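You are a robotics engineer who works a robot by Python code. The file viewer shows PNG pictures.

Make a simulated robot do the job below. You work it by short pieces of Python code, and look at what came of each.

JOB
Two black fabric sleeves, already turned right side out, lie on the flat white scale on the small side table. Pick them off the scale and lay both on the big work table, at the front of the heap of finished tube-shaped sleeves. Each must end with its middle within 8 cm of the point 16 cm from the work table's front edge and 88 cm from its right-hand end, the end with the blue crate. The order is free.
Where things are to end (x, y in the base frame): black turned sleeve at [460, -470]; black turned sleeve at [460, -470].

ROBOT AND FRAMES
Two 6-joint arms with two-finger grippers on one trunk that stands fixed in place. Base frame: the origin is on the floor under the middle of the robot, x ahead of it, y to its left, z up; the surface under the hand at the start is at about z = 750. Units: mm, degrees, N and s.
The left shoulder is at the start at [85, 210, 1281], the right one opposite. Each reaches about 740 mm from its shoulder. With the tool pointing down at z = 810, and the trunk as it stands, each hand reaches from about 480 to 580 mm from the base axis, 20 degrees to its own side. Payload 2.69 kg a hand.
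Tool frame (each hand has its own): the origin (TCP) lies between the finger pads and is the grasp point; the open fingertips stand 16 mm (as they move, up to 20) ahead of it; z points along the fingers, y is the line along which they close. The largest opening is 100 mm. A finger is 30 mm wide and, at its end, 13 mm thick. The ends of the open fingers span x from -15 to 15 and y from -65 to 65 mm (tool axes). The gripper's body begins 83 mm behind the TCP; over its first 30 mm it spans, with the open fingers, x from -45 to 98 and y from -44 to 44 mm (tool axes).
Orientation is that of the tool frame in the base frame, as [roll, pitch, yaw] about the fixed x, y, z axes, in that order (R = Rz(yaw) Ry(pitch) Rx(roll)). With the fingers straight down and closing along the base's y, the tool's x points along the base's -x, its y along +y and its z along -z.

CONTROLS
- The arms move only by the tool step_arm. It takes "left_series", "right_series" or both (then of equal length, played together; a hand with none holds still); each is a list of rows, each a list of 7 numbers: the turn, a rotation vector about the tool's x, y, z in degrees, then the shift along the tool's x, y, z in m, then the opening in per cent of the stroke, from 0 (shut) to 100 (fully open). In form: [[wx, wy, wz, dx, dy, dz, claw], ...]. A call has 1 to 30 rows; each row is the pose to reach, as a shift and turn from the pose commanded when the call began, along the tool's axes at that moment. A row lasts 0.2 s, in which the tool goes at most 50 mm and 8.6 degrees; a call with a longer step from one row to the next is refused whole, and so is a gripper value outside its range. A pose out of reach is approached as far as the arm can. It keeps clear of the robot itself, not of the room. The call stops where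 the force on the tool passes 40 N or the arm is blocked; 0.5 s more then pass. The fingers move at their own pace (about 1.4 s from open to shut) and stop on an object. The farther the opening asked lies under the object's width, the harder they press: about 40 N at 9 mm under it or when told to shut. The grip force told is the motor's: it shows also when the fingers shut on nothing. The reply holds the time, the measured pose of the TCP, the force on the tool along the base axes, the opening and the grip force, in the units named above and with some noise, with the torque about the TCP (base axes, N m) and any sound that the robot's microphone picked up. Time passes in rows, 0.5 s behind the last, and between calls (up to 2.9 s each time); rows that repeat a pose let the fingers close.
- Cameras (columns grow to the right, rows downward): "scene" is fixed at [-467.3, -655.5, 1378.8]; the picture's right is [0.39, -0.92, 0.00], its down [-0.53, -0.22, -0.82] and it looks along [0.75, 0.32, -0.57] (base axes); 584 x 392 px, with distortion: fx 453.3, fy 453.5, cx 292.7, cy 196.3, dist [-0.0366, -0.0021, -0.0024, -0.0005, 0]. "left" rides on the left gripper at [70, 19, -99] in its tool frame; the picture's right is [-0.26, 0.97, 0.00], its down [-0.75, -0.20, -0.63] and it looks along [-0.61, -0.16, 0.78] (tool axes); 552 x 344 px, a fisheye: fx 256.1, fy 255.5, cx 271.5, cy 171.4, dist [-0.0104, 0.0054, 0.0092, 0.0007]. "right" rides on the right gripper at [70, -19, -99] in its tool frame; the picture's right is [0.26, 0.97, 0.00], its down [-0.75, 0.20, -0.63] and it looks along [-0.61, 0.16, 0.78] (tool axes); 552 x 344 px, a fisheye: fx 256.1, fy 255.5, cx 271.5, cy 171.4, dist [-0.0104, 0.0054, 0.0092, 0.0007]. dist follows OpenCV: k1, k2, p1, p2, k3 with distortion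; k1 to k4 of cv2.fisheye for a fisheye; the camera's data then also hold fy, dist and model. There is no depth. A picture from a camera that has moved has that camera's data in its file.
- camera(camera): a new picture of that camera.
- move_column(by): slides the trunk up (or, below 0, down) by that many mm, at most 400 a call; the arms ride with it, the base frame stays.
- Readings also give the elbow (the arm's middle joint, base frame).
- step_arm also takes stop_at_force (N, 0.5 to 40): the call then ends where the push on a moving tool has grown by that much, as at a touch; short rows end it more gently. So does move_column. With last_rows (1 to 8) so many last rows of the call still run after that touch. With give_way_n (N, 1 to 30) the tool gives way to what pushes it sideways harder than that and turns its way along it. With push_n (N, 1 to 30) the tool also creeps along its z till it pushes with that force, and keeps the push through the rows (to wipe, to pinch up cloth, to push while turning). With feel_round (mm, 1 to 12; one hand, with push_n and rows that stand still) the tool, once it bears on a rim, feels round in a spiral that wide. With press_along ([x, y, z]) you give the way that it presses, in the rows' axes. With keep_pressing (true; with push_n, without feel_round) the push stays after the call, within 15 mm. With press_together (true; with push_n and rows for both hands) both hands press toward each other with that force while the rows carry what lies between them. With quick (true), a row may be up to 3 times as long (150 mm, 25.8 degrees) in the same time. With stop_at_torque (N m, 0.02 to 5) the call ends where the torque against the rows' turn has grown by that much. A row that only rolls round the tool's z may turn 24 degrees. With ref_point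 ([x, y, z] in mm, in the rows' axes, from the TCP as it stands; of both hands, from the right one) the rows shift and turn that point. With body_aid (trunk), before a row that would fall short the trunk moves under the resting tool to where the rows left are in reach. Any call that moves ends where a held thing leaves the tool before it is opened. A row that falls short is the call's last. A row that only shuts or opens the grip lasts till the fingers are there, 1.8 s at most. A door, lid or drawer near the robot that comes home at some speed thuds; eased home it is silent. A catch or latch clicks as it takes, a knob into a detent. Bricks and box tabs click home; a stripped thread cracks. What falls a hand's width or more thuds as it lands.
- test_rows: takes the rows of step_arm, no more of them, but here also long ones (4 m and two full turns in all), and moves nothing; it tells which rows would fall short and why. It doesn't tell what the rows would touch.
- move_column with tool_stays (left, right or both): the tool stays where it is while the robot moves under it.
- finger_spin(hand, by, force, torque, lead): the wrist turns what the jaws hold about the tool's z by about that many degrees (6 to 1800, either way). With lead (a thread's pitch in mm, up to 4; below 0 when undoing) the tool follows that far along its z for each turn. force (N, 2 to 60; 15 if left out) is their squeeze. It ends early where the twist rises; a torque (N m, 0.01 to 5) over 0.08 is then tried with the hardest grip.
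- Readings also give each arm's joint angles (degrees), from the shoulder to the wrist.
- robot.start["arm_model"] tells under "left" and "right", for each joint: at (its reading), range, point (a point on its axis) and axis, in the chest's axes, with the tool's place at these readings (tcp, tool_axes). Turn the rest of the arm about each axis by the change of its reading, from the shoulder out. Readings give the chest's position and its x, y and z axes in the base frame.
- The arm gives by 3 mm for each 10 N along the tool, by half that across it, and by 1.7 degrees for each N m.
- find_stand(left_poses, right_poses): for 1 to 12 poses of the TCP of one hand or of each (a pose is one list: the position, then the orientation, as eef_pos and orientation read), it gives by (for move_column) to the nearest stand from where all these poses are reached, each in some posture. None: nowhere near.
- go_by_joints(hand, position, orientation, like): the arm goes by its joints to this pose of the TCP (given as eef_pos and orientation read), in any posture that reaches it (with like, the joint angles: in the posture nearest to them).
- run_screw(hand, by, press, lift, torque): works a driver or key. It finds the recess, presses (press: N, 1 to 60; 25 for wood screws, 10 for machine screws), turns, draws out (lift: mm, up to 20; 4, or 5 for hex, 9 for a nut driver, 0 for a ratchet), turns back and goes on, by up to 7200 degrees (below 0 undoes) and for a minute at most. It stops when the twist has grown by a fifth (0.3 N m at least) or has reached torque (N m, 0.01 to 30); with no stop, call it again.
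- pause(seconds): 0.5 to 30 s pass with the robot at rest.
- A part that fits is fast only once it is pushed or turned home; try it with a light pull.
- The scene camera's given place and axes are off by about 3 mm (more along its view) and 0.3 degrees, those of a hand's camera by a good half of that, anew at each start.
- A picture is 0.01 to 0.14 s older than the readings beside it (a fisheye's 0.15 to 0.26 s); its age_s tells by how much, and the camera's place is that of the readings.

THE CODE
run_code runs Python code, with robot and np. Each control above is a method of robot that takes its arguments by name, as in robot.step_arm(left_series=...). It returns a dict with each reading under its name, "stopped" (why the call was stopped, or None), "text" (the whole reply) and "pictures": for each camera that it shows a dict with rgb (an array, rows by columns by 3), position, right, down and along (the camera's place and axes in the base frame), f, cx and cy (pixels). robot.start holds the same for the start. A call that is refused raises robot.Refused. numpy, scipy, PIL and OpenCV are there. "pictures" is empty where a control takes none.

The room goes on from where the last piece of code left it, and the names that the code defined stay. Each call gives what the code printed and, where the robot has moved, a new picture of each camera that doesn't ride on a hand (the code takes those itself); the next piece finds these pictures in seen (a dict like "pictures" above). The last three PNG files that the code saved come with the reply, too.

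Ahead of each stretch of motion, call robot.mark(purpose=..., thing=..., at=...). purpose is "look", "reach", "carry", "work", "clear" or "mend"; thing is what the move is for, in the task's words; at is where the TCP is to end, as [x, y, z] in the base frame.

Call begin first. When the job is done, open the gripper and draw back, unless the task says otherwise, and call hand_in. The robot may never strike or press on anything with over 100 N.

Request:
begin()

```text
The code runs in /workdir/runs/start0.
time: 0.0
left_eef_pos: [561.8, 212.0, 989.8]
left_orientation: [-180.0, 0.0, -179.9]
left_force: [-0.2, 0.1, -0.2]
left_moment: [0.0, -0.02, -0.02]
left_grip_width: 100.0
left_grip_force: 0.0
left_joint angles: [53.0, 6.6, 0.0, 63.5, 11.7, -114.0, 13.3]
left_elbow: [327.1, 202.8, 1125.1]
right_eef_pos: [303.7, -431.4, 1007.3]
right_orientation: [180.0, 0.0, 179.9]
right_force: [-0.2, -0.3, 0.1]
right_moment: [0.0, 0.04, -0.02]
right_grip_width: 99.8
right_grip_force: 0.1
right_joint angles: [-14.3, 86.5, 0.0, 130.1, 78.9, -81.5, 36.2]
right_elbow: [67.6, -498.7, 1254.2]
trunk travel left (down, up): [-832.0, 108.0]
chest position: [0.5, -0.1, 1274.1]
chest axes: [[1.0, 0.0, -0.0001], [0.0, 1.0, 0.0001], [0.0001, -0.0001, 1.0]]
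at 0 s; pictures: scene
```

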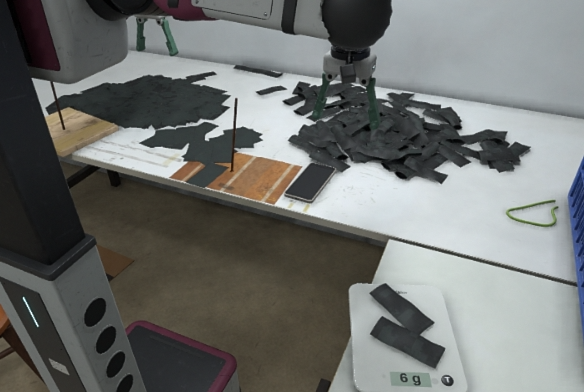

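```python
from PIL import Image
import cv2, json
print(robot.start.keys())
print(robot.start['arm_model'])
def save(p,name,scale=2,crop=None):
    im=Image.fromarray(p['rgb'])
    if crop: im=im.crop(crop)
    im=im.resize((int(im.width*scale),int(im.height*scale)),Image.BICUBIC); im.save(name)
P={}
for c in ['scene','right','left']:
    r=robot.camera(camera=c); P[c]=r['pictures'][c]
    print({k:v for k,v in P[c].items() if k!='rgb'})
save(P['scene'],'scene.png',2.5)
save(P['right'],'right.png',2)
save(P['scene'],'crop.png',6,(330,250,490,392))
```

```text
dict_keys(['stopped', 'text', 'time', 'left_eef_pos', 'left_orientation', 'left_force', 'left_moment', 'left_grip_width', 'left_grip_force', 'left_joint angles', 'left_elbow', 'right_eef_pos', 'right_orientation', 'right_force', 'right_moment', 'right_grip_width', 'right_grip_force', 'right_joint angles', 'right_elbow', 'trunk travel left (down, up)', 'chest position', 'chest axes', 'pictures', 'arm_model'])
{'left': {'at': [52.98, 6.62, 0.0, 63.55, 11.65, -114.02, 13.32], 'range': [[-66.0, 170.0], [-23.0, 147.0], [0.0, 0.0], [2.0, 144.0], [-164.0, 164.0], [-115.0, 115.0], [-172.0, 172.0]], 'point': [[69.8, 148.2, 0.0], [85.0, 210.2, 7.3], [152.7, 210.2, -46.2], [327.3, 203.6, -149.9], [406.2, 190.6, -143.9], [561.6, 212.1, -78.8], [561.6, 212.2, -133.8]], 'axis': [[0.0, -0.9554, -0.2954], [0.602, -0.2358, 0.7629], [0.0, 0.0, 0.0], [-0.1463, -0.9718, -0.1849], [-0.8886, 0.2113, -0.407], [-0.2311, -0.9729, -0.0005], [-0.0001, -0.0005, 1.0]], 'slides': [False, False, False, False, False, False, False], 'tcp': [561.6, 212.2, -283.8], 'tool_axes': [[-1.0, 0.0008, -0.0001], [0.0008, 1.0, 0.0005], [0.0001, 0.0005, -1.0]]}, 'right': {'at': [-14.3, 86.48, 0.0, 130.07, 78.87, -81.5, 36.24], 'range': [[-66.0, 170.0], [-23.0,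 147.0], [0.0, 0.0], [2.0, 144.0], [-164.0, 164.0], [-115.0, 115.0], [-172.0, 172.0]], 'point': [[69.8, -147.8, 0.1], [65.1, -211.9, 0.7], [57.6, -297.8, -3.7], [66.7, -500.1, -20.4], [142.1, -478.3, -36.8], [303.4, -430.7, -60.4], [303.4, -430.7, -115.4]], 'axis': [[0.0, -0.9553, 0.2957], [-0.9691, 0.073, 0.2357], [0.0, 0.0, 0.0], [0.2308, -0.0698, 0.9705], [0.7978, 0.5846, -0.1477], [0.5911, -0.8066, 0.0003], [0.0002, -0.0002, -1.0]], 'slides': [False, False, False, False, False, False, False], 'tcp': [303.5, -430.7, -265.4], 'tool_axes': [[-1.0, 0.0001, -0.0002], [0.0001, 1.0, -0.0002], [0.0002, -0.0002, -1.0]]}}
{'position': array([-467.3, -655.5, 1378.8]), 'right': array([ 0.3922, -0.9199,  0.    ]), 'down': array([-0.5267, -0.2246, -0.8198]), 'along': array([ 0.7541,  0.3216, -0.5726]), 'f': 453.3, 'cx': 292.7, 'cy': 196.3, 'fy': 453.5, 'dist': array([-0.0366, -0.0021, -0.0024, -0.0005,  0.    ]), 'model': 'radial', 'age_s': 0.026}
{'position': array([ 234.7, -450.7, 1106. ]), 'right': array([-0.258 ,  0.9661,  0.0018]), 'down': array([0.751 , 0.1993, 0.6295]), 'along': array([ 0.6078,  0.1638, -0.777 ]), 'f': 256.1, 'cx': 271.5, 'cy': 171.4, 'fy': 255.5, 'dist': array([-0.0104,  0.0054,  0.0092,  0.0007]), 'model': 'fisheye', 'age_s': 0.203}
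{'position': array([ 491.4,  228.9, 1088.9]), 'right': array([ 2.593e-01,  9.658e-01, -8.000e-04]), 'down': array([ 0.7497, -0.2007,  0.6307]), 'along': array([ 0.6089, -0.1641, -0.7761]), 'f': 256.1, 'cx': 271.5, 'cy': 171.4, 'fy': 255.5, 'dist': array([-0.0104,  0.0054,  0.0092,  0.0007]), 'model': 'fisheye', 'age_s': 0.221}
at 0 s; pictures: scene.png, right.png, crop.png
```

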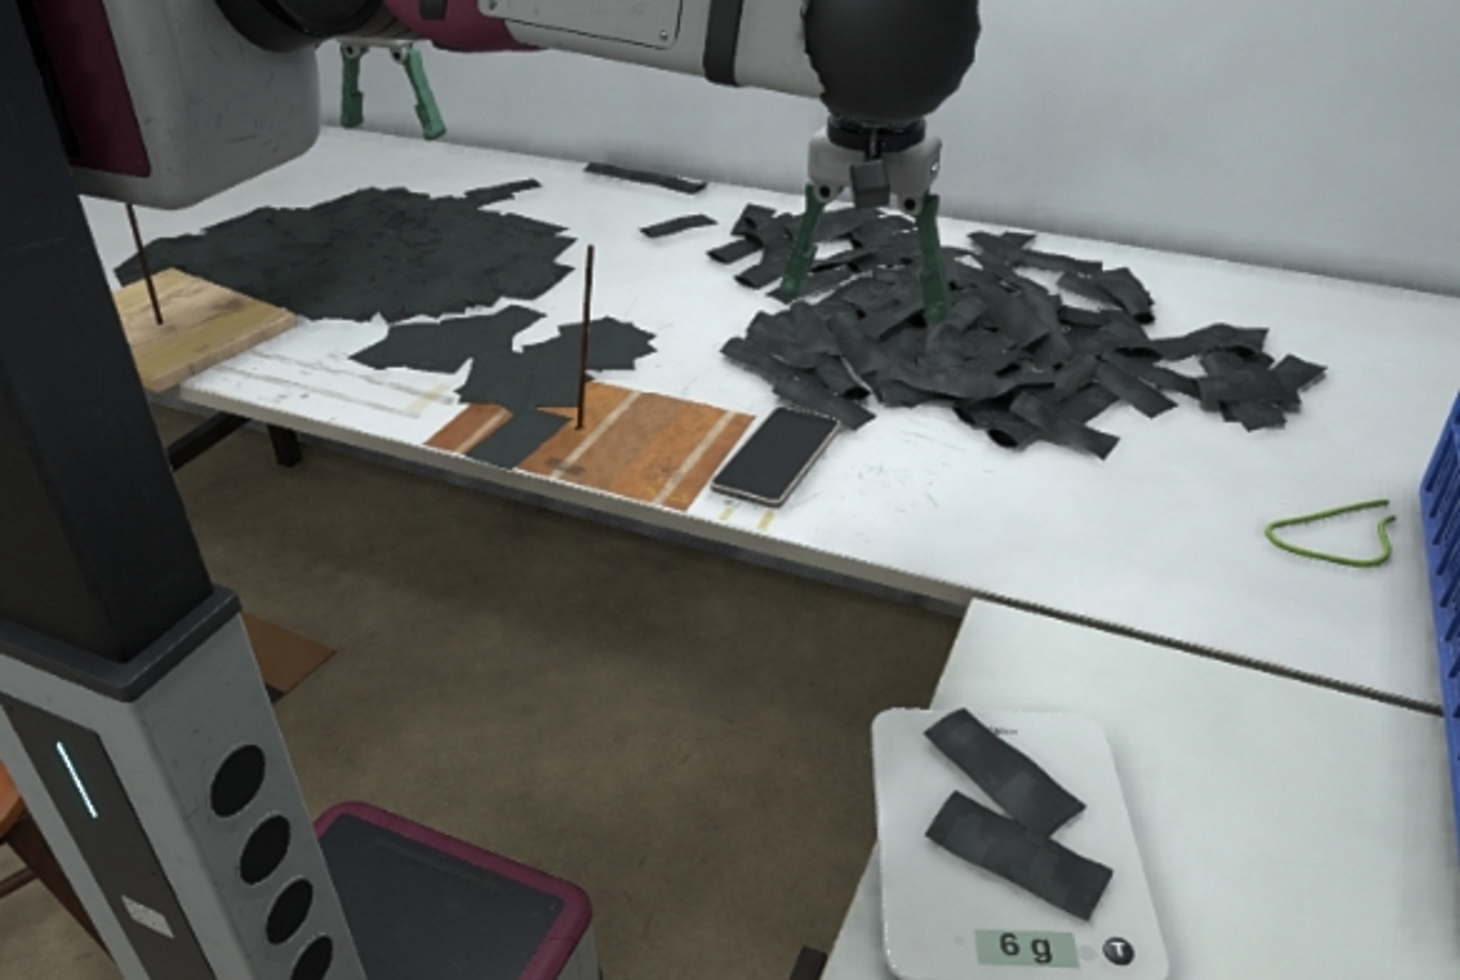

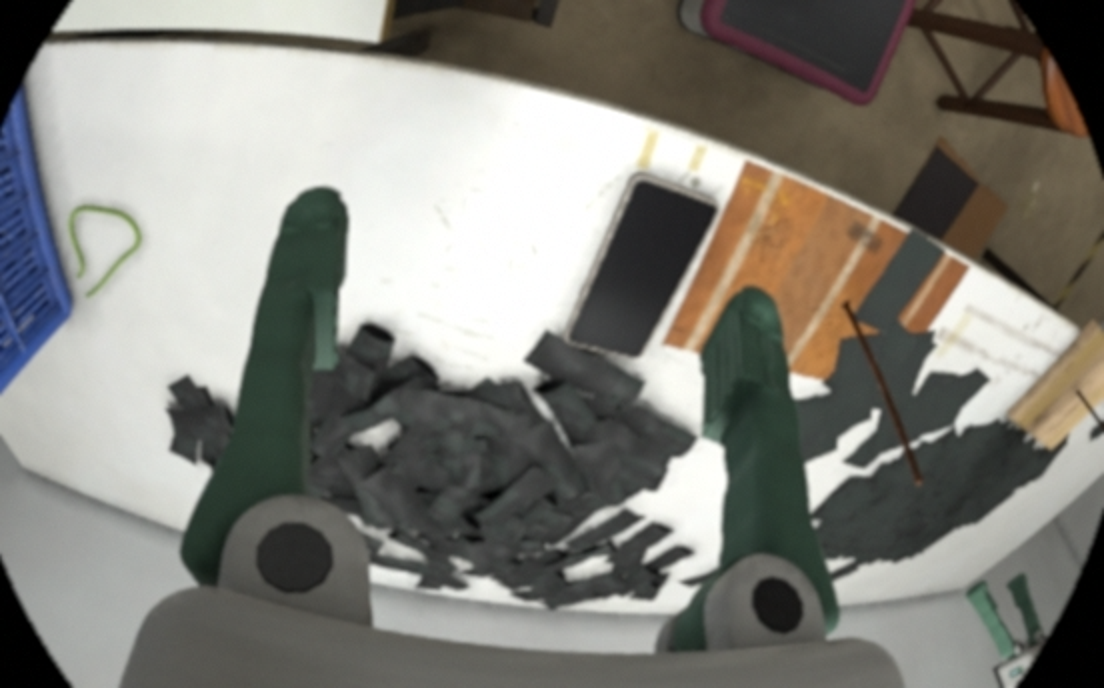

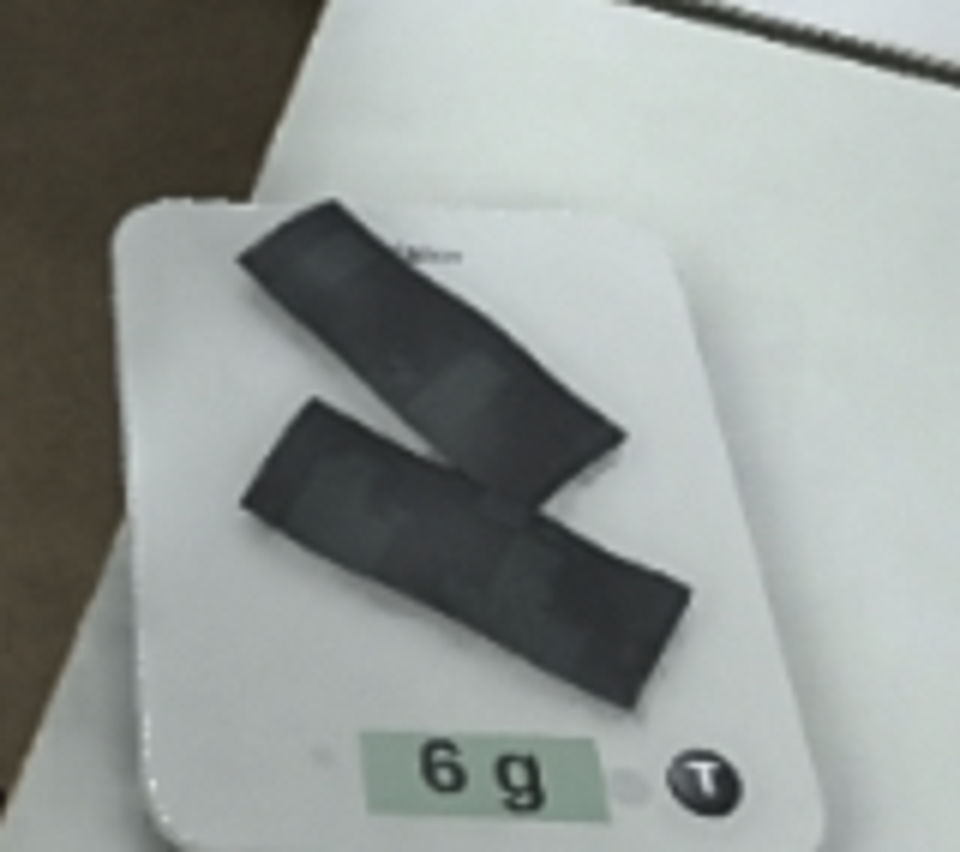

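```python
from scipy.spatial.transform import Rotation as Rot, Slerp
def K(p): return np.array([[p['f'],0,p['cx']],[0,p.get('fy',p['f']),p['cy']],[0,0,1.]])
def ray(p,uv):
    a=np.array(uv,float).reshape(1,1,2)
    if p['model']=='fisheye': n=cv2.fisheye.undistortPoints(a,K(p),np.array(p['dist'],float))[0,0]
    else: n=cv2.undistortPoints(a,K(p),np.array(p['dist'],float))[0,0]
    d=n[0]*np.array(p['right'])+n[1]*np.array(p['down'])+np.array(p['along'])
    return np.array(p['position'],float), d/np.linalg.norm(d)
def onz(p,uv,z):
    o,d=ray(p,uv); return o+d*(z-o[2])/d[2]
def proj(p,X):
    X=np.atleast_2d(np.array(X,float))-p['position']
    C=np.stack([X@p['right'],X@p['down'],X@p['along']],1)
    if p['model']=='fisheye': return cv2.fisheye.projectPoints(C.reshape(-1,1,3),np.zeros(3),np.zeros(3),K(p),np.array(p['dist'],float))[0].reshape(-1,2)
    return cv2.projectPoints(C.reshape(-1,1,3),np.zeros(3),np.zeros(3),K(p),np.array(p['dist'],float))[0].reshape(-1,2)
def tri(obs):
    A=np.zeros((3,3));b=np.zeros(3);rs=[ray(p,uv) for p,uv in obs]
    for o,d in rs:
        M=np.eye(3)-np.outer(d,d);A+=M;b+=M@o
    X=np.linalg.solve(A,b)
    return X,[np.linalg.norm(np.cross(X-o,d)) for o,d in rs]
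np.set_printoptions(precision=1,suppress=True)
S=P['scene'];R0=P['right']
c=lambda x,y:(330+x/6-.5,250+y/6-.5)
for z in (750,770):
    print(z)
    for n,pts in dict(A=[(236,260),(333,198),(628,435),(535,515)],B=[(315,396),(240,502),(632,712),(693,590)],scale=[(112,205),(660,212),(830,850),(150,850)]).items():
        X=np.array([onz(S,c(*q),z) for q in pts]);print(n,X.tolist() and X[:,:2].round().tolist(),X.mean(0))
s=lambda x,y:(x/2.5-.5,y/2.5-.5)
h=lambda x,y:(x/2-.5,y/2-.5)
print('side corner',tri([(S,s(973,598)),(R0,h(382,42))]))
print('orange corner',tri([(S,s(686,511)),(R0,h(746,161))]))
print('orange corner',tri([(S,s(755,416)),(R0,h(665,343))]))
print('rod top',tri([(S,s(590,246)),(R0,h(919,483))]))
print('green',tri([(S,s(1388,502)),(R0,h(87,296))]))
print(proj(S,[460,-470,750])*2.5,proj(R0,[460,-470,750])*2)
for q in [(712,487),(780,505),(840,422),(780,406),(1105,459),(1005,445),(875,417),(1423,490),(1445,712)]: print(q,onz(S,s(*q),750))
```

```text
750
A [[128.0, -556.0], [165.0, -577.0], [105.0, -680.0], [66.0, -660.0]] [ 116.  -618.2  750. ]
B [[84.0, -592.0], [38.0, -582.0], [12.0, -696.0], [57.0, -705.0]] [  48.  -643.5  750. ]
scale [[135.0, -513.0], [199.0, -675.0], [-10.0, -749.0], [-75.0, -590.0]] [  62.5 -631.6  750. ]
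770
A [[109.0, -559.0], [145.0, -580.0], [87.0, -679.0], [49.0, -660.0]] [  97.5 -619.4  770. ]
B [[67.0, -594.0], [22.0, -584.0], [-3.0, -694.0], [41.0, -703.0]] [  31.6 -643.9  770. ]
scale [[116.0, -518.0], [178.0, -674.0], [-24.0, -746.0], [-88.0, -592.0]] [  45.6 -632.4  770. ]
side corner (array([ 287.5, -551.6,  754.6]), [np.float64(3.4036243619808664), np.float64(3.403624361980917)])
orange corner (array([ 300.9, -280.2,  761. ]), [np.float64(0.1522398966310947), np.float64(0.15223989663114515)])
orange corner (array([ 469.6, -280.3,  770.4]), [np.float64(0.4977784294360228), np.float64(0.4977784294360969)])
rod top (array([ 409.9, -134.7,  953.5]), [np.float64(2.5087453488170395), np.float64(2.5087453488170555)])
green (array([ 577.1, -889. ,  755.5]), [np.float64(3.4742690565268495), np.float64(3.474269056526839)])
[[927.  475.9]] [[448.2 271. ]]
(712, 487) [ 360.6 -280.2  750. ]
(780, 505) [ 358.5 -352.1  750. ]
(840, 422) [ 524.9 -356.1  750. ]
(780, 406) [ 530.9 -285.3  750. ]
(1105, 459) [ 562.3 -627.1  750. ]
(1005, 445) [ 548.6 -527.6  750. ]
(875, 417) [ 549.3 -387.3  750. ]
(1423, 490) [ 628.9 -927.   750. ]
(1445, 712) [ 302.5 -922.3  750. ]
at 0 s; pictures: none, as the robot has not moved
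```

```python
print('rod2',onz(S,s(159,322),768))
save(P['left'],'left.png',2)
def ori(a): # a: direction (deg) of the tool's y in the base
    y=(a-90+180+180)%360-180
    return [180,0,y]
def Rm(o): return Rot.from_euler('xyz',o,degrees=True)
print(Rm(ori(90)).as_matrix(),Rm(ori(-13)).as_matrix())
for nm,ps in dict(B=[[32,-644,780]+ori(-13)],Bf=[[32,-644,780]+ori(167)],A=[[97,-619,780]+ori(-31)],Af=[[97,-619,780]+ori(149)],
   T0=[[485,-470,765]+ori(0)],T45=[[485,-470,765]+ori(45)],T90=[[460,-500,765]+ori(90)],
   all=[[32,-644,780]+ori(-13),[97,-619,780]+ori(-31),[32,-644,900]+ori(-13),[490,-470,765]+ori(0),[490,-470,880]+ori(0),[270,-570,880]+ori(0)]).items():
    r=robot.find_stand(right_poses=ps);print(nm,r['text'])
```

```text
rod2 [393.6 467.4 768. ]
[[-1. -0. -0.]
 [-0.  1.  0.]
 [ 0.  0. -1.]] [[ 0.2  1.   0. ]
 [ 1.  -0.2 -0. ]
 [ 0.   0.  -1. ]]
B by: -100.0
Bf by: -100.0
A by: -100.0
Af by: -100.0
T0 by: -300.0
T45 by: -300.0
T90 by: -300.0
all by: None
at 0 s; pictures: scene, left.png
```

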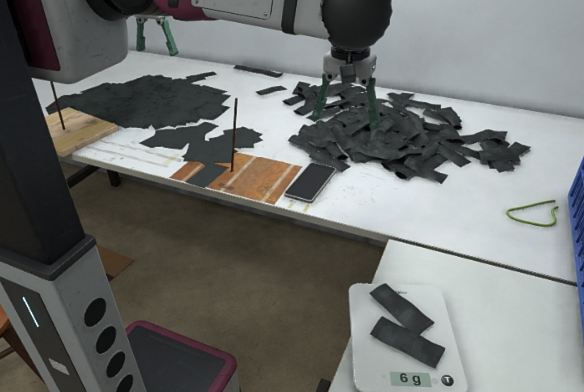

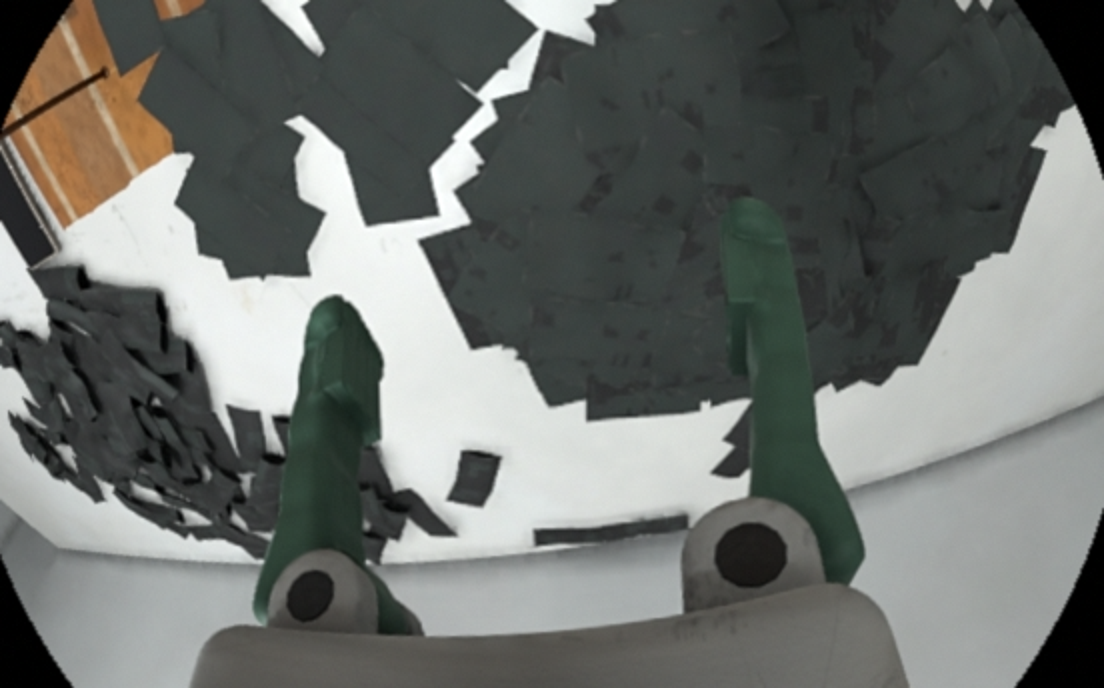

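```python
from scipy.optimize import least_squares
M=robot.start['arm_model']['right']
idx=[0,1,3,4,5,6]
def fk(q,M=M,full=False):
    R=np.eye(3);t=np.zeros(3);pts=[]
    for i in range(7):
        a=np.array(M['axis'][i]);p=np.array(M['point'][i])
        pts.append(R@p+t)
        if not a.any(): continue
        Ri=Rot.from_rotvec(a/np.linalg.norm(a)*np.radians(q[i]-M['at'][i])).as_matrix()
        t=t+R@(p-Ri@p);R=R@Ri
    out=(R@np.array(M['tcp'])+t, R@np.array(M['tool_axes']).T)
    return out+(pts,) if full else out
lo=np.array([M['range'][i][0] for i in idx]);hi=np.array([M['range'][i][1] for i in idx])
def ik(p,R,cz,q0):
    def mk(x):
        q=np.zeros(7);q[idx]=x;return q
    def f(x):
        a,b=fk(mk(x));return np.r_[a+[0.5,0,cz]-p,Rot.from_matrix(b@R.T).as_rotvec()*300]
    r=least_squares(f,np.clip(np.array(q0,float)[idx],lo+.01,hi-.01),bounds=(lo,hi))
    return mk(r.x),np.linalg.norm(r.fun)
def TR(a,lean=0,ldir=0):
    # tool y toward a; fingers leaning by lean toward base direction ldir
    R=Rm(ori(a)).as_matrix()
    d=np.array([np.cos(np.radians(ldir)),np.sin(np.radians(ldir)),0])
    ax=np.cross([0,0,-1.],d)
    return Rot.from_rotvec(ax*np.radians(lean)).as_matrix()@R
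q0=M['at']
for dz in (-100,-130,-160):
    cz=1274+dz;print(dz)
    for nm,p,R in [('Bh',[32,-644,890],TR(-13)),('B',[32,-644,785],TR(-13)),('A',[97,-619,785],TR(-31)),('Bf',[32,-644,785],TR(167)),('mid',[260,-560,860],TR(10))]+[(f'T{a},{l},{x}',[x,-470,772],TR(a,l,-35)) for a in (0,55) for l in (0,15,25) for x in (440,480)]:
        q,e=ik(np.array(p,float),R,cz,[10,50,0,70,50,-80,36]);print('  ',nm,q,round(e,1))
L0=P['left']
print(tri([(S,s(580,428)),(L0,h(106,73))]),tri([(R0,h(847,304)),(L0,h(106,73))]))
print(tri([(S,s(755,416)),(L0,h(68,229))]),tri([(R0,h(665,343)),(L0,h(68,229))]))
```

```text
-100
   Bh [-66.   98.5   0.   66.8 144.2 -48.6  38.8] 41.0
   B [-56.3  81.    0.   81.  104.3 -38.7  64.7] 0.0
   A [-51.8  82.4   0.   90.9  90.8 -41.3 101.8] 0.0
   Bf [ -56.3   81.     0.    81.   104.3  -38.8 -115.4] 0.0
   mid [-29.5  90.6   0.  104.2  85.4 -62.2  86.6] 0.0
   T0,0,440 [ 23.7  36.8   0.   68.5  35.1 -95.3  84.2] 0.0
   T0,0,480 [ 35.8  34.1   0.   48.5  30.5 -89.1  78.1] 0.0
   T0,15,440 [ 12.4  34.8   0.   85.6  25.9 -86.1  90.8] 0.0
   T0,15,480 [ 21.5  32.4   0.   72.9  23.5 -83.3  87.2] 0.0
   T0,25,440 [  6.5  31.8   0.   91.6  16.7 -77.8  93.4] 0.0
   T0,25,480 [ 15.   30.    0.   80.8  15.3 -75.8  90.8] 0.0
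   T55,0,440 [ 23.7  36.8   0.   68.5  35.1 -95.3  29.2] 0.0
   T55,0,480 [ 35.8  34.1   0.   48.5  30.5 -89.1  23.1] 0.0
   T55,15,440 [ 12.4  34.8   0.   85.6  25.9 -86.1  35.8] 0.0
   T55,15,480 [ 21.5  32.5   0.   72.9  23.5 -83.3  32.2] 0.0
   T55,25,440 [  6.5  31.9   0.   91.6  16.7 -77.8  38.4] 0.0
   T55,25,480 [ 14.9  30.    0.   80.8  15.3 -75.8  35.8] 0.0
-130
   Bh [-66.  100.5   0.   59.  149.4 -57.   34. ] 54.0
   B [-65.9  91.1   0.   83.5 121.  -32.2  58. ] 0.0
   A [-63.3  95.8   0.   93.9 106.9 -30.1  97.8] 0.0
   Bf [ -65.9   91.1    0.    83.4  121.   -32.3 -122. ] 0.0
   mid [-48.5 116.4   0.  103.8 110.2 -38.1  80.1] 1.6
   T0,0,440 [  23.3   39.5    0.    75.    38.1 -100.6   87.3] 0.0
   T0,0,480 [ 34.4  36.3   0.   57.2  32.7 -95.9  81.1] 0.0
   T0,15,440 [ 12.4  37.9   0.   91.3  29.  -91.2  93.4] 0.0
   T0,15,480 [ 21.4  34.9   0.   79.   25.8 -89.1  89.2] 0.0
   T0,25,440 [  6.6  35.    0.   97.5  19.5 -83.4  95.5] 0.0
   T0,25,480 [ 15.   32.5   0.   86.8  17.6 -81.7  92.3] 0.0
   T55,0,440 [  23.3   39.5    0.    75.    38.1 -100.6   32.3] 0.0
   T55,0,480 [ 34.4  36.3   0.   57.2  32.7 -95.9  26.1] 0.0
   T55,15,440 [ 12.4  37.9   0.   91.3  29.  -91.2  38.4] 0.0
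   T55,15,480 [ 21.4  34.9   0.   79.   25.8 -89.1  34.2] 0.0
   T55,25,440 [  6.6  35.    0.   97.5  19.5 -83.4  40.5] 0.0
   T55,25,480 [ 15.   32.6   0.   86.8  17.6 -81.7  37.3] 0.0
-160
   Bh [-66.  102.1   0.   50.8 153.  -65.9  30.1] 64.3
   B [-66.   94.7   0.   77.3 132.6 -37.7  48.8] 17.6
   A [-66.  102.9   0.   89.  125.9 -31.   84.5] 15.9
   Bf [ -66.    94.7    0.    77.3  132.6  -37.7 -131.3] 17.5
   mid [-44.2 117.7   0.  100.  116.4 -44.8  75.3] 17.5
   T0,0,440 [  23.5   42.5    0.    80.3   41.7 -105.3   90.4] 0.0
   T0,0,480 [  34.2   38.6    0.    63.7   35.1 -101.7   83.8] 0.0
   T0,15,440 [ 12.9  41.3   0.   96.2  32.6 -95.8  96.2] 0.0
   T0,15,480 [ 21.9  37.6   0.   84.1  28.5 -94.3  91.3] 0.0
   T0,25,440 [  7.1  38.6   0.  102.6  22.9 -88.4  98. ] 0.0
   T0,25,480 [ 15.6  35.4   0.   92.   20.2 -87.2  94. ] 0.0
   T55,0,440 [  23.5   42.5    0.    80.3   41.7 -105.3   35.4] 0.0
   T55,0,480 [  34.2   38.6    0.    63.7   35.1 -101.7   28.8] 0.0
   T55,15,440 [ 12.9  41.4   0.   96.2  32.6 -95.8  41.2] 0.0
   T55,15,480 [ 21.9  37.6   0.   84.1  28.5 -94.3  36.3] 0.0
   T55,25,440 [  7.1  38.6   0.  102.6  22.9 -88.4  43. ] 0.0
   T55,25,480 [ 15.6  35.4   0.   92.   20.2 -87.2  39. ] 0.0
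(array([ 401. , -108.1,  751.1]), [np.float64(2.5717866046456046), np.float64(2.571786604645525)]) (array([ 395.7, -107.5,  747.7]), [np.float64(3.202355742414652), np.float64(3.2023557424147198)])
(array([ 495.7, -267.5,  749.1]), [np.float64(4.048056630097839), np.float64(4.048056630097919)]) (array([ 491.1, -266.5,  744.2]), [np.float64(2.593203893085021), np.float64(2.5932038930850494)])
at 0 s; pictures: none, as the robot has not moved
```

```python
for dz in (0,-30,-50,-70):
    cz=1274+dz;print(dz)
    for nm,p,R in [('Bh',[45,-630,870],TR(-13)),('B',[32,-644,785],TR(-13)),('A',[97,-619,785],TR(-31)),('mid',[260,-560,860],TR(10))]+[(f'T{a},{l},{x}',[x,-470,772],TR(a,l,-35)) for a in (55,) for l in (0,15,25) for x in (440,480)]:
        q,e=ik(np.array(p,float),R,cz,[10,50,0,70,50,-80,36]);print('  ',nm,q,round(e,1))
def pose(r): return np.array(r['right_eef_pos'],float),Rm(r['right_orientation']).as_matrix()
def row(p0,R0_,p,R,g):
    return [*map(float,Rot.from_matrix(R0_.T@R).as_rotvec(degrees=True)),*map(float,R0_.T@(np.array(p,float)-p0)/1000),float(g)]
p0,Rr=pose(robot.start)
for p,R in [([45,-630,880],TR(-13)),([32,-644,785],TR(-13)),([460,-470,772],TR(55)),([460,-470,772],TR(55,20,-35)),([440,-470,772],TR(0))]:
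    print(p,robot.test_rows(right_series=[row(p0,Rr,p,R,70)])['text'])
```

```text
0
   Bh [-53.9  77.7   0.   84.7  94.7 -39.6  72.5] 0.0
   B [-29.9  58.6   0.   55.9  83.7 -50.8  54. ] 0.0
   A [-28.1  57.6   0.   68.6  71.6 -54.3  89.2] 0.0
   mid [-14.3  60.6   0.   90.1  61.1 -76.4  75.8] 0.0
   T55,0,440 [ 39.   29.2   0.   18.2  29.6 -63.5  12.5] 1.3
   T55,0,480 [ 41.5  28.    0.   17.8  27.5 -62.7  14.7] 25.5
   T55,15,440 [ 16.8  26.7   0.   58.3  19.8 -64.3  28.1] 0.0
   T55,15,480 [ 29.3  25.7   0.   37.7  19.7 -56.8  24.1] 0.0
   T55,25,440 [ 10.3  24.    0.   65.3  10.7 -55.7  33.6] 0.0
   T55,25,480 [ 20.1  23.3   0.   50.8  10.6 -51.2  31.8] 0.0
-30
   Bh [-63.4  88.    0.   88.4 107.9 -31.8  69.6] 0.0
   B [-38.   64.1   0.   66.3  87.1 -48.9  60.3] 0.0
   A [-34.5  63.4   0.   77.1  75.3 -53.   94.7] 0.0
   mid [-17.6  67.5   0.   95.5  66.8 -75.3  79.9] 0.0
   T55,0,440 [ 28.7  31.2   0.   45.5  30.  -78.9  21. ] 0.0
   T55,0,480 [ 43.9  29.6   0.   18.   27.9 -66.9  14.3] 11.8
   T55,15,440 [ 14.5  28.8   0.   68.3  20.9 -71.8  30.5] 0.0
   T55,15,480 [ 24.8  27.5   0.   52.6  20.  -66.9  27.3] 0.0
   T55,25,440 [  8.3  26.    0.   74.7  12.  -63.1  34.8] 0.0
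   T55,25,480 [ 17.3  25.    0.   62.2  11.5 -59.8  33. ] 0.0
-50
   Bh [-66.   92.9   0.   86.5 119.2 -31.4  62.5] 8.3
   B [-43.   68.2   0.   71.7  90.5 -46.9  63.1] 0.0
   A [-38.9  67.9   0.   81.9  78.5 -51.1  97.6] 0.0
   mid [-20.2  72.8   0.   98.6  71.2 -73.4  82.4] 0.0
   T55,0,440 [ 26.3  32.7   0.   53.9  31.1 -84.5  23.7] 0.0
   T55,0,480 [ 45.6  30.7   0.   18.1  28.1 -69.8  14. ] 3.3
   T55,15,440 [ 13.5  30.3   0.   74.   22.1 -76.2  32. ] 0.0
   T55,15,480 [ 23.2  28.8   0.   59.6  20.7 -72.2  28.9] 0.0
   T55,25,440 [  7.5  27.5   0.   80.1  13.1 -67.6  35.7] 0.0
   T55,25,480 [ 16.2  26.3   0.   68.4  12.4 -64.8  33.8] 0.0
-70
   Bh [-66.   95.5   0.   82.4 128.  -34.8  55.4] 20.6
   B [-48.1  72.9   0.   76.   94.8 -44.2  64.8] 0.0
   A [-43.6  73.    0.   85.9  82.5 -48.2  99.9] 0.0
   mid [-23.1  79.    0.  101.2  76.2 -70.3  84.5] 0.0
   T55,0,440 [ 24.9  34.3   0.   60.5  32.5 -89.2  26. ] 0.0
   T55,0,480 [ 39.7  32.    0.   34.5  28.8 -79.8  18.7] 0.0
   T55,15,440 [ 12.9  32.    0.   79.   23.4 -80.4  33.5] 0.0
   T55,15,480 [ 22.2  30.2   0.   65.5  21.6 -76.9  30.2] 0.0
   T55,25,440 [  6.9  29.1   0.   85.   14.4 -71.8  36.7] 0.0
   T55,25,480 [ 15.5  27.7   0.   73.8  13.4 -69.4  34.5] 0.0
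[45, -630, 880] right hand would fall short: row 1 (row 1: the arm can't take that pose from this posture; short by 319.0 mm and 94.0 degrees; another posture of the arm reaches the last pose; with body_aid the robot looks for a place from which the rows are in reach)
[32, -644, 785] every row is in reach
[460, -470, 772] right hand would fall short: row 1 (row 1: the arm is stretched; short by 17.0 mm and 2.0 degrees; the last pose is in reach with the trunk moved by -100.0 mm; with body_aid the robot looks for a place from which the rows are in reach)
[460, -470, 772] every row is in reach
[440, -470, 772] every row is in reach
at 0 s; pictures: scene
```

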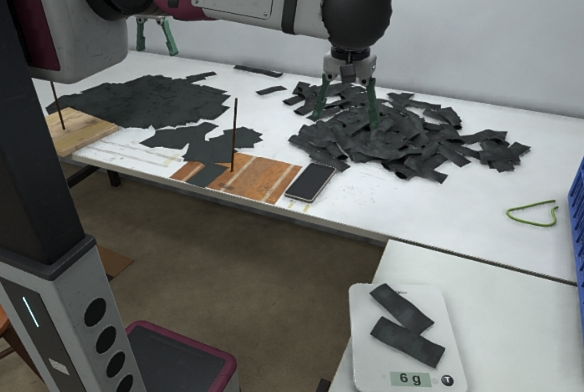

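```python
def avg(cam,n=6):
    ps=[robot.camera(camera=cam)['pictures'][cam] for _ in range(n)]
    p=dict(ps[-1]);p['f32']=np.mean([q['rgb'].astype(np.float32) for q in ps],0);p['rgb']=p['f32'].round().astype(np.uint8);return p
def enh(p,name,crop,scale,lo_=30,hi_=100):
    a=p.get('f32',p['rgb']).astype(np.float32)[crop[1]:crop[3],crop[0]:crop[2]]
    a=cv2.resize(a,None,fx=scale,fy=scale,interpolation=cv2.INTER_CUBIC)
    Image.fromarray(np.clip((a-lo_)/(hi_-lo_)*255,0,255).astype(np.uint8)).save(name)
S=avg('scene',8)
enh(S,'e.png',(360,275,455,375),10,35,95)
enh(S,'e2.png',(335,270,485,392),7,100,230)
```

```text
at 0 s; pictures: e.png, e2.png
```

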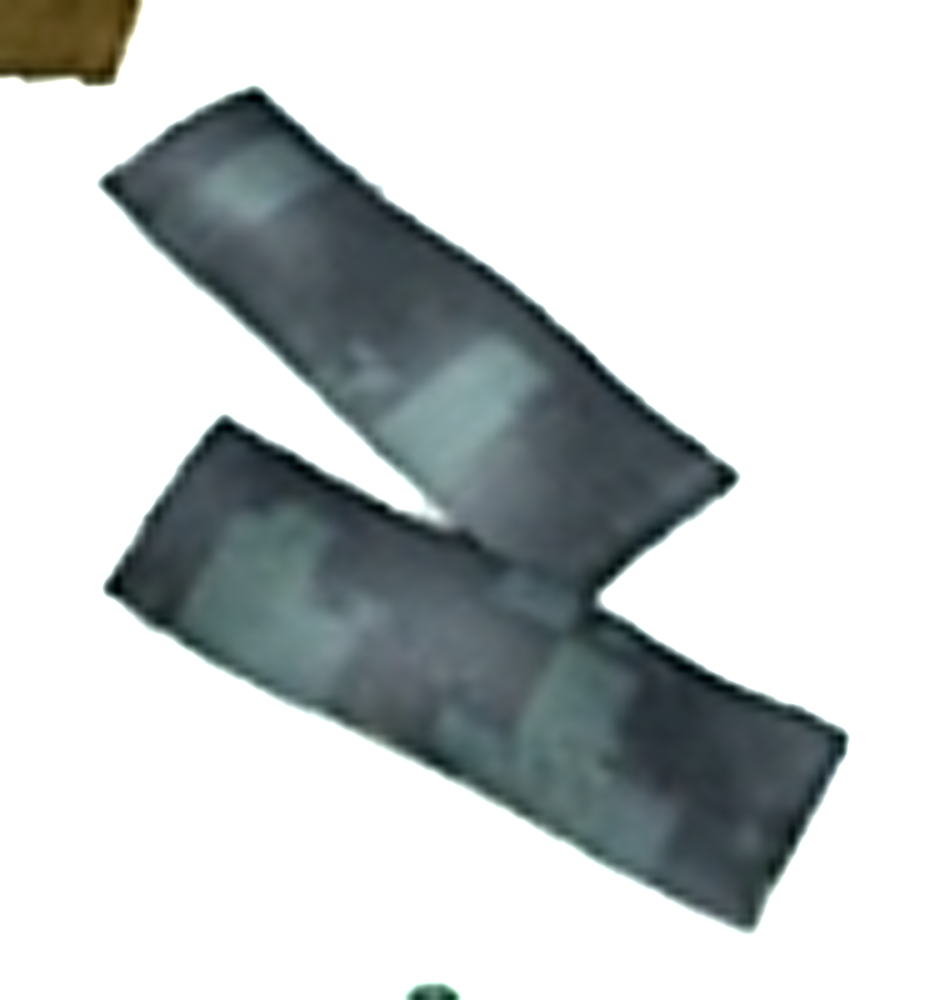

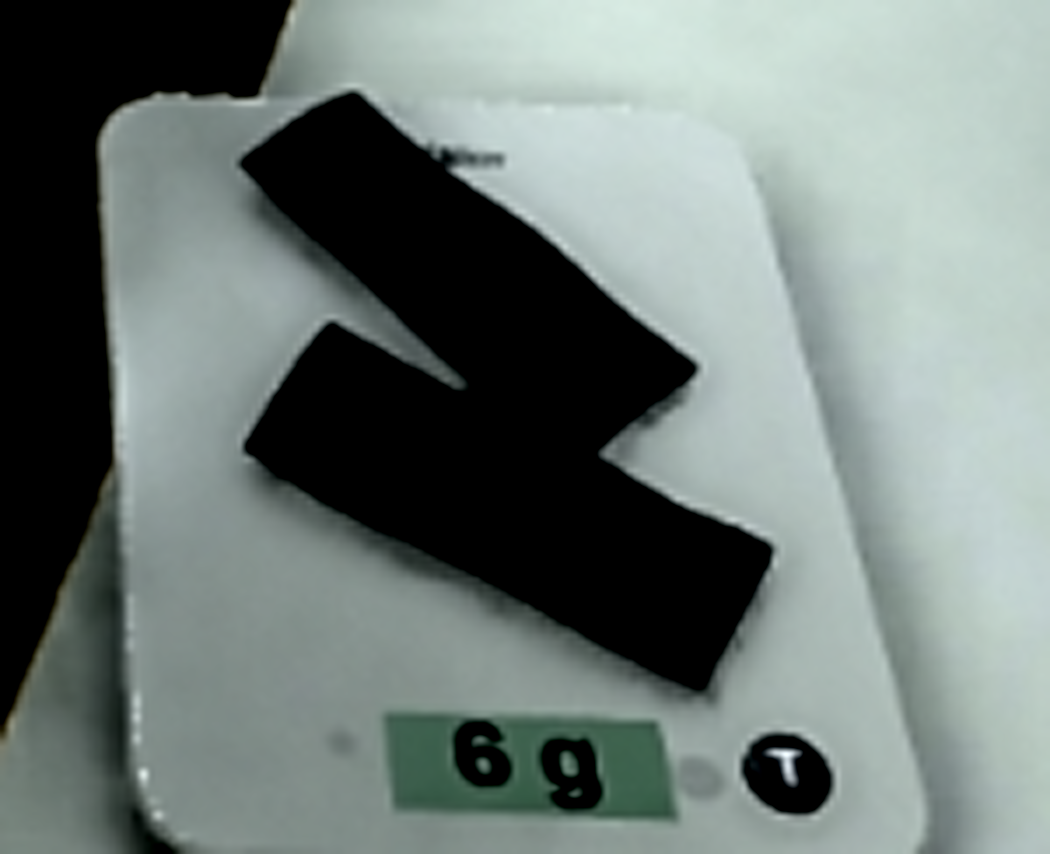

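```python
from scipy.interpolate import PchipInterpolator
cur=dict(p=p0.copy(),R=Rr.copy(),g=100.)
def plan(way,vmax=42,wmax=7.5):
    # way: list of (p,R,g); smooth path through them
    ps=np.array([cur['p']]+[w[0] for w in way],float);Rs=Rot.from_matrix([cur['R']]+[w[1] for w in way]);gs=[cur['g']]+[w[2] for w in way]
    d=[max(np.linalg.norm(ps[i+1]-ps[i])/vmax,np.degrees((Rs[i].inv()*Rs[i+1]).magnitude())/wmax,1e-3) for i in range(len(way))]
    u=np.r_[0,np.cumsum(d)];f=PchipInterpolator(u,ps);sl=Slerp(u,Rs)
    for n in range(max(2,int(np.ceil(u[-1]))),31):
        w=np.minimum(1,np.minimum(np.arange(n)+1,n-np.arange(n))/2.5);t=np.clip(np.cumsum(w)/w.sum()*u[-1],0,u[-1])
        PP=np.vstack([ps[0],f(t)]);RR=sl(np.r_[0,t])
        if np.linalg.norm(np.diff(PP,axis=0),axis=1).max()<=vmax*1.1 and np.degrees((RR[:-1].inv()*RR[1:]).magnitude()).max()<=wmax*1.1: break
    return [row(cur['p'],cur['R'],PP[i+1],RR[i+1].as_matrix(),gs[min(len(way),int(np.searchsorted(u,t[i]-1e-9)))]) for i in range(n)]
def brief(r): print({k:r[k] for k in r if k.startswith('right') or k in('stopped','time','chest position')})
def go(way,vmax=42,wmax=7.5,**kw):
    rows=plan(way,vmax,wmax)
    t=robot.test_rows(right_series=rows)['text']
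    if 'every row is in reach' not in t: print('NOT RUN',t);return None
    r=robot.step_arm(right_series=rows,**kw)
    cur.update(p=np.array(way[-1][0],float),R=way[-1][1],g=way[-1][2])
    if r['stopped']: cur['p']=pose(r)[0]
    print(len(rows),'rows');brief(r);return r
robot.mark(purpose='reach',thing='black sleeve on the scale',at=[92,-610,865])
r=go([([190,-545,915],TR(28),66),([92,-610,865],TR(-28),66)])
if r:
    H1=avg('right',6);save(H1,'right.png',2.5);enh(H1,'e.png',(120,40,420,260),4,25,110)
```

```text
16 rows
{'stopped': None, 'time': 3.6, 'right_eef_pos': [92.5, -610.6, 865.9], 'right_orientation': [180.0, -0.3, 62.1], 'right_force': [0.3, -0.4, -1.3], 'right_moment': [0.01, 0.0, 0.0], 'right_grip_width': 66.2, 'right_grip_force': 0.1, 'right_joint angles': [-49.0, 76.8, 0.0, 90.7, 84.5, -43.8, 99.7], 'right_elbow': [-38.1, -483.9, 1242.1], "right joints allow a turn about the tool's z of": [70.0, -270.0], 'chest position': [0.4, -0.2, 1274.1]}
at 4 s; pictures: scene, right.png, e.png
```

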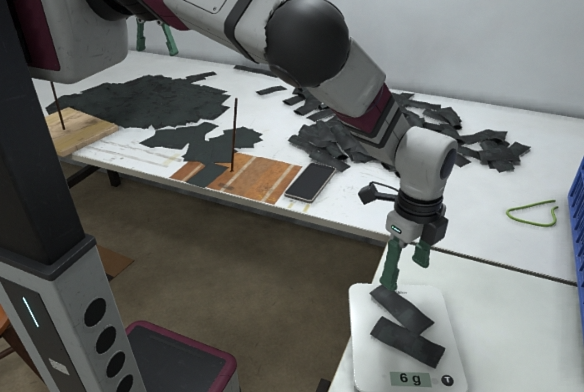

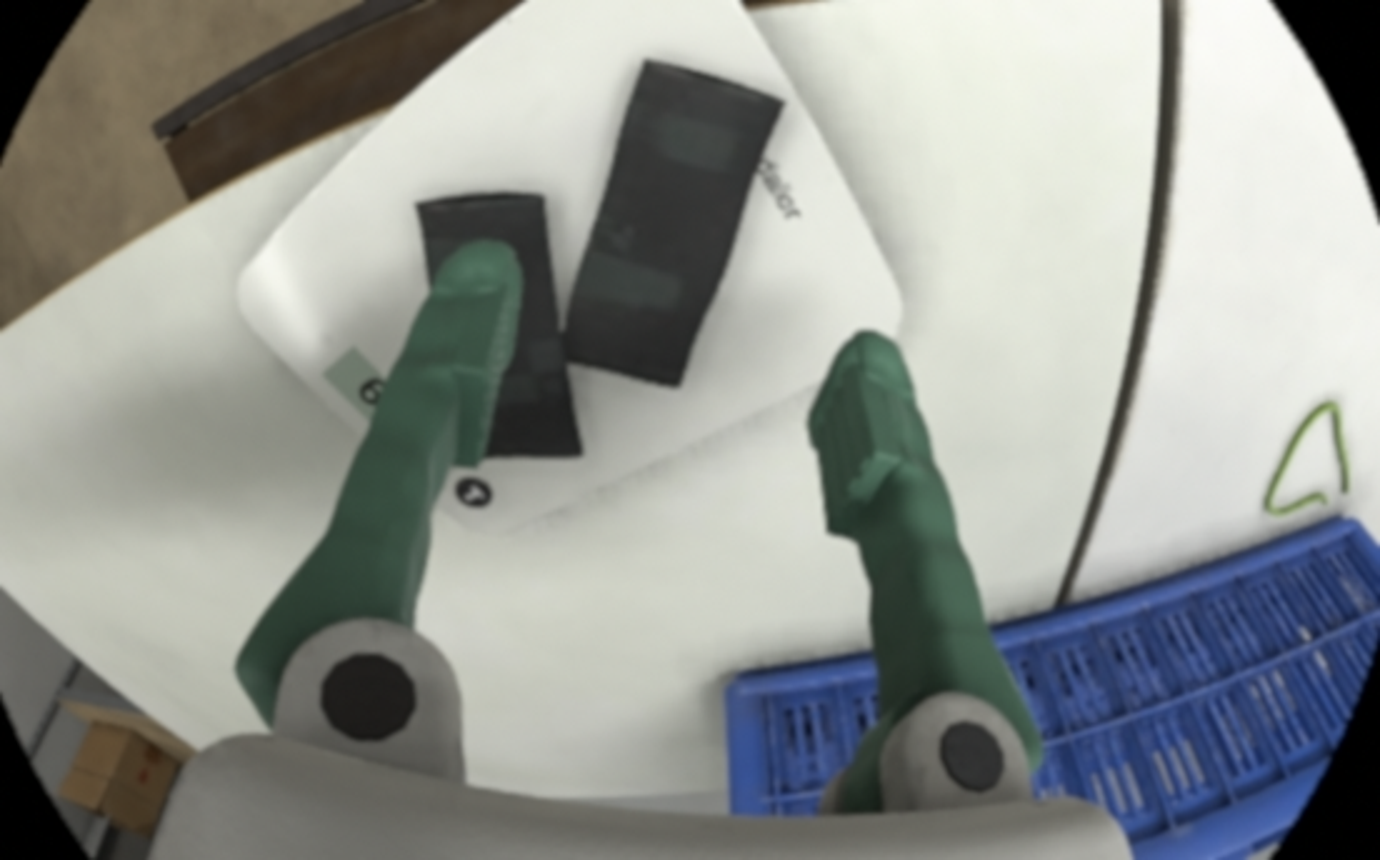

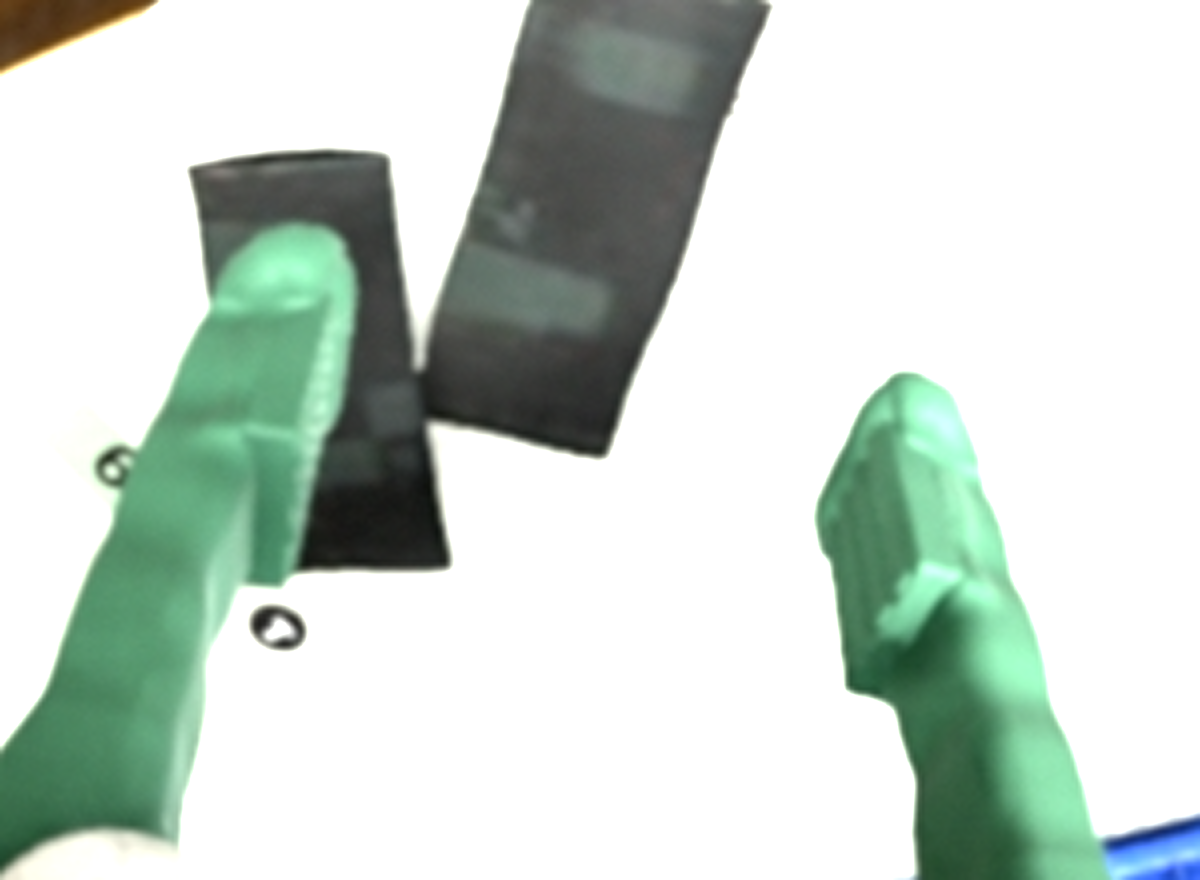

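```python
e=lambda x,y:(360+x/10-.5,275+y/10-.5)
pts=dict(A1=(e(100,182),s(645,59)),A2=(e(255,87),s(785,101)),A3=(e(740,477),s(680,387)),
 B1=(e(104,588),s(415,203)),B2=(e(223,415),s(544,195)),B3=(e(849,737),s(583,456)),T=(c(704,783),s(474,492)),logo=(c(460,257),s(797,216)))
X={}
for k,(a,b) in pts.items():
    X[k],er=tri([(S,a),(H1,b)]);print(k,X[k],np.round(er,1))
for z in (775,780):
  print(z)
  for nm,l in dict(Aleft=[(645,59),(620,140),(598,215),(575,280),(566,320),(567,360)],Aright=[(785,101),(755,175),(730,250),(700,325),(680,387)],Bright=[(544,195),(552,260),(560,330),(570,390),(583,456)],scale=[(742,0),(820,140),(900,295)]).items():
    print(nm,[onz(H1,s(*q),z)[:2].round().tolist() for q in l])
```

```text
A1 [  95.8 -558.9  783.4] [3.5 3.5]
A2 [ 131.7 -578.8  780.1] [3. 3.]
A3 [  79.7 -675.2  773.9] [3.3 3.3]
B1 [  14.1 -582.2  778.9] [3.7 3.7]
B2 [  55.8 -591.7  779.5] [3.3 3.3]
B3 [  33.8 -699.7  773.7] [3.3 3.3]
T [ -21.7 -710.8  772.6] [3.7 3.7]
logo [ 130.9 -618.6  772.5] [3.3 3.3]
775
Aleft [[94.0, -556.0], [81.0, -579.0], [68.0, -601.0], [54.0, -621.0], [47.0, -635.0], [42.0, -650.0]]
Aright [[131.0, -577.0], [118.0, -598.0], [106.0, -622.0], [91.0, -647.0], [79.0, -671.0]]
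Bright [[54.0, -590.0], [49.0, -612.0], [43.0, -638.0], [39.0, -663.0], [33.0, -695.0]]
scale [[125.0, -545.0], [140.0, -591.0], [161.0, -649.0]]
780
Aleft [[95.0, -556.0], [82.0, -578.0], [69.0, -599.0], [56.0, -619.0], [48.0, -632.0], [44.0, -647.0]]
Aright [[131.0, -576.0], [118.0, -597.0], [106.0, -620.0], [91.0, -644.0], [79.0, -667.0]]
Bright [[55.0, -588.0], [51.0, -610.0], [45.0, -635.0], [41.0, -660.0], [35.0, -691.0]]
scale [[124.0, -544.0], [139.0, -589.0], [160.0, -646.0]]
at 4 s; pictures: none, as the robot has not moved
```

```python
robot.mark(purpose='reach',thing='first black sleeve',at=[94.5,-601,792])
r=go([([94.5,-601,805],TR(-29),54)],vmax=20)
H2=avg('right',6);save(H2,'right.png',2.5)
S2=avg('scene',3);save(S2,'crop.png',6,(330,250,490,392))
```

```text
4 rows
{'stopped': None, 'time': 4.9, 'right_eef_pos': [95.1, -601.0, 806.4], 'right_orientation': [179.8, -0.1, 61.3], 'right_force': [-0.3, -0.1, 0.1], 'right_moment': [0.0, -0.01, -0.01], 'right_grip_width': 53.8, 'right_grip_force': 0.0, 'right_joint angles': [-36.6, 61.3, 0.0, 81.6, 71.1, -51.9, 96.6], 'right_elbow': [-43.0, -453.5, 1163.8], "right joints allow a turn about the tool's z of": [70.0, -270.0], 'chest position': [0.5, -0.2, 1274.1]}
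at 5 s; pictures: scene, right.png, crop.png
```

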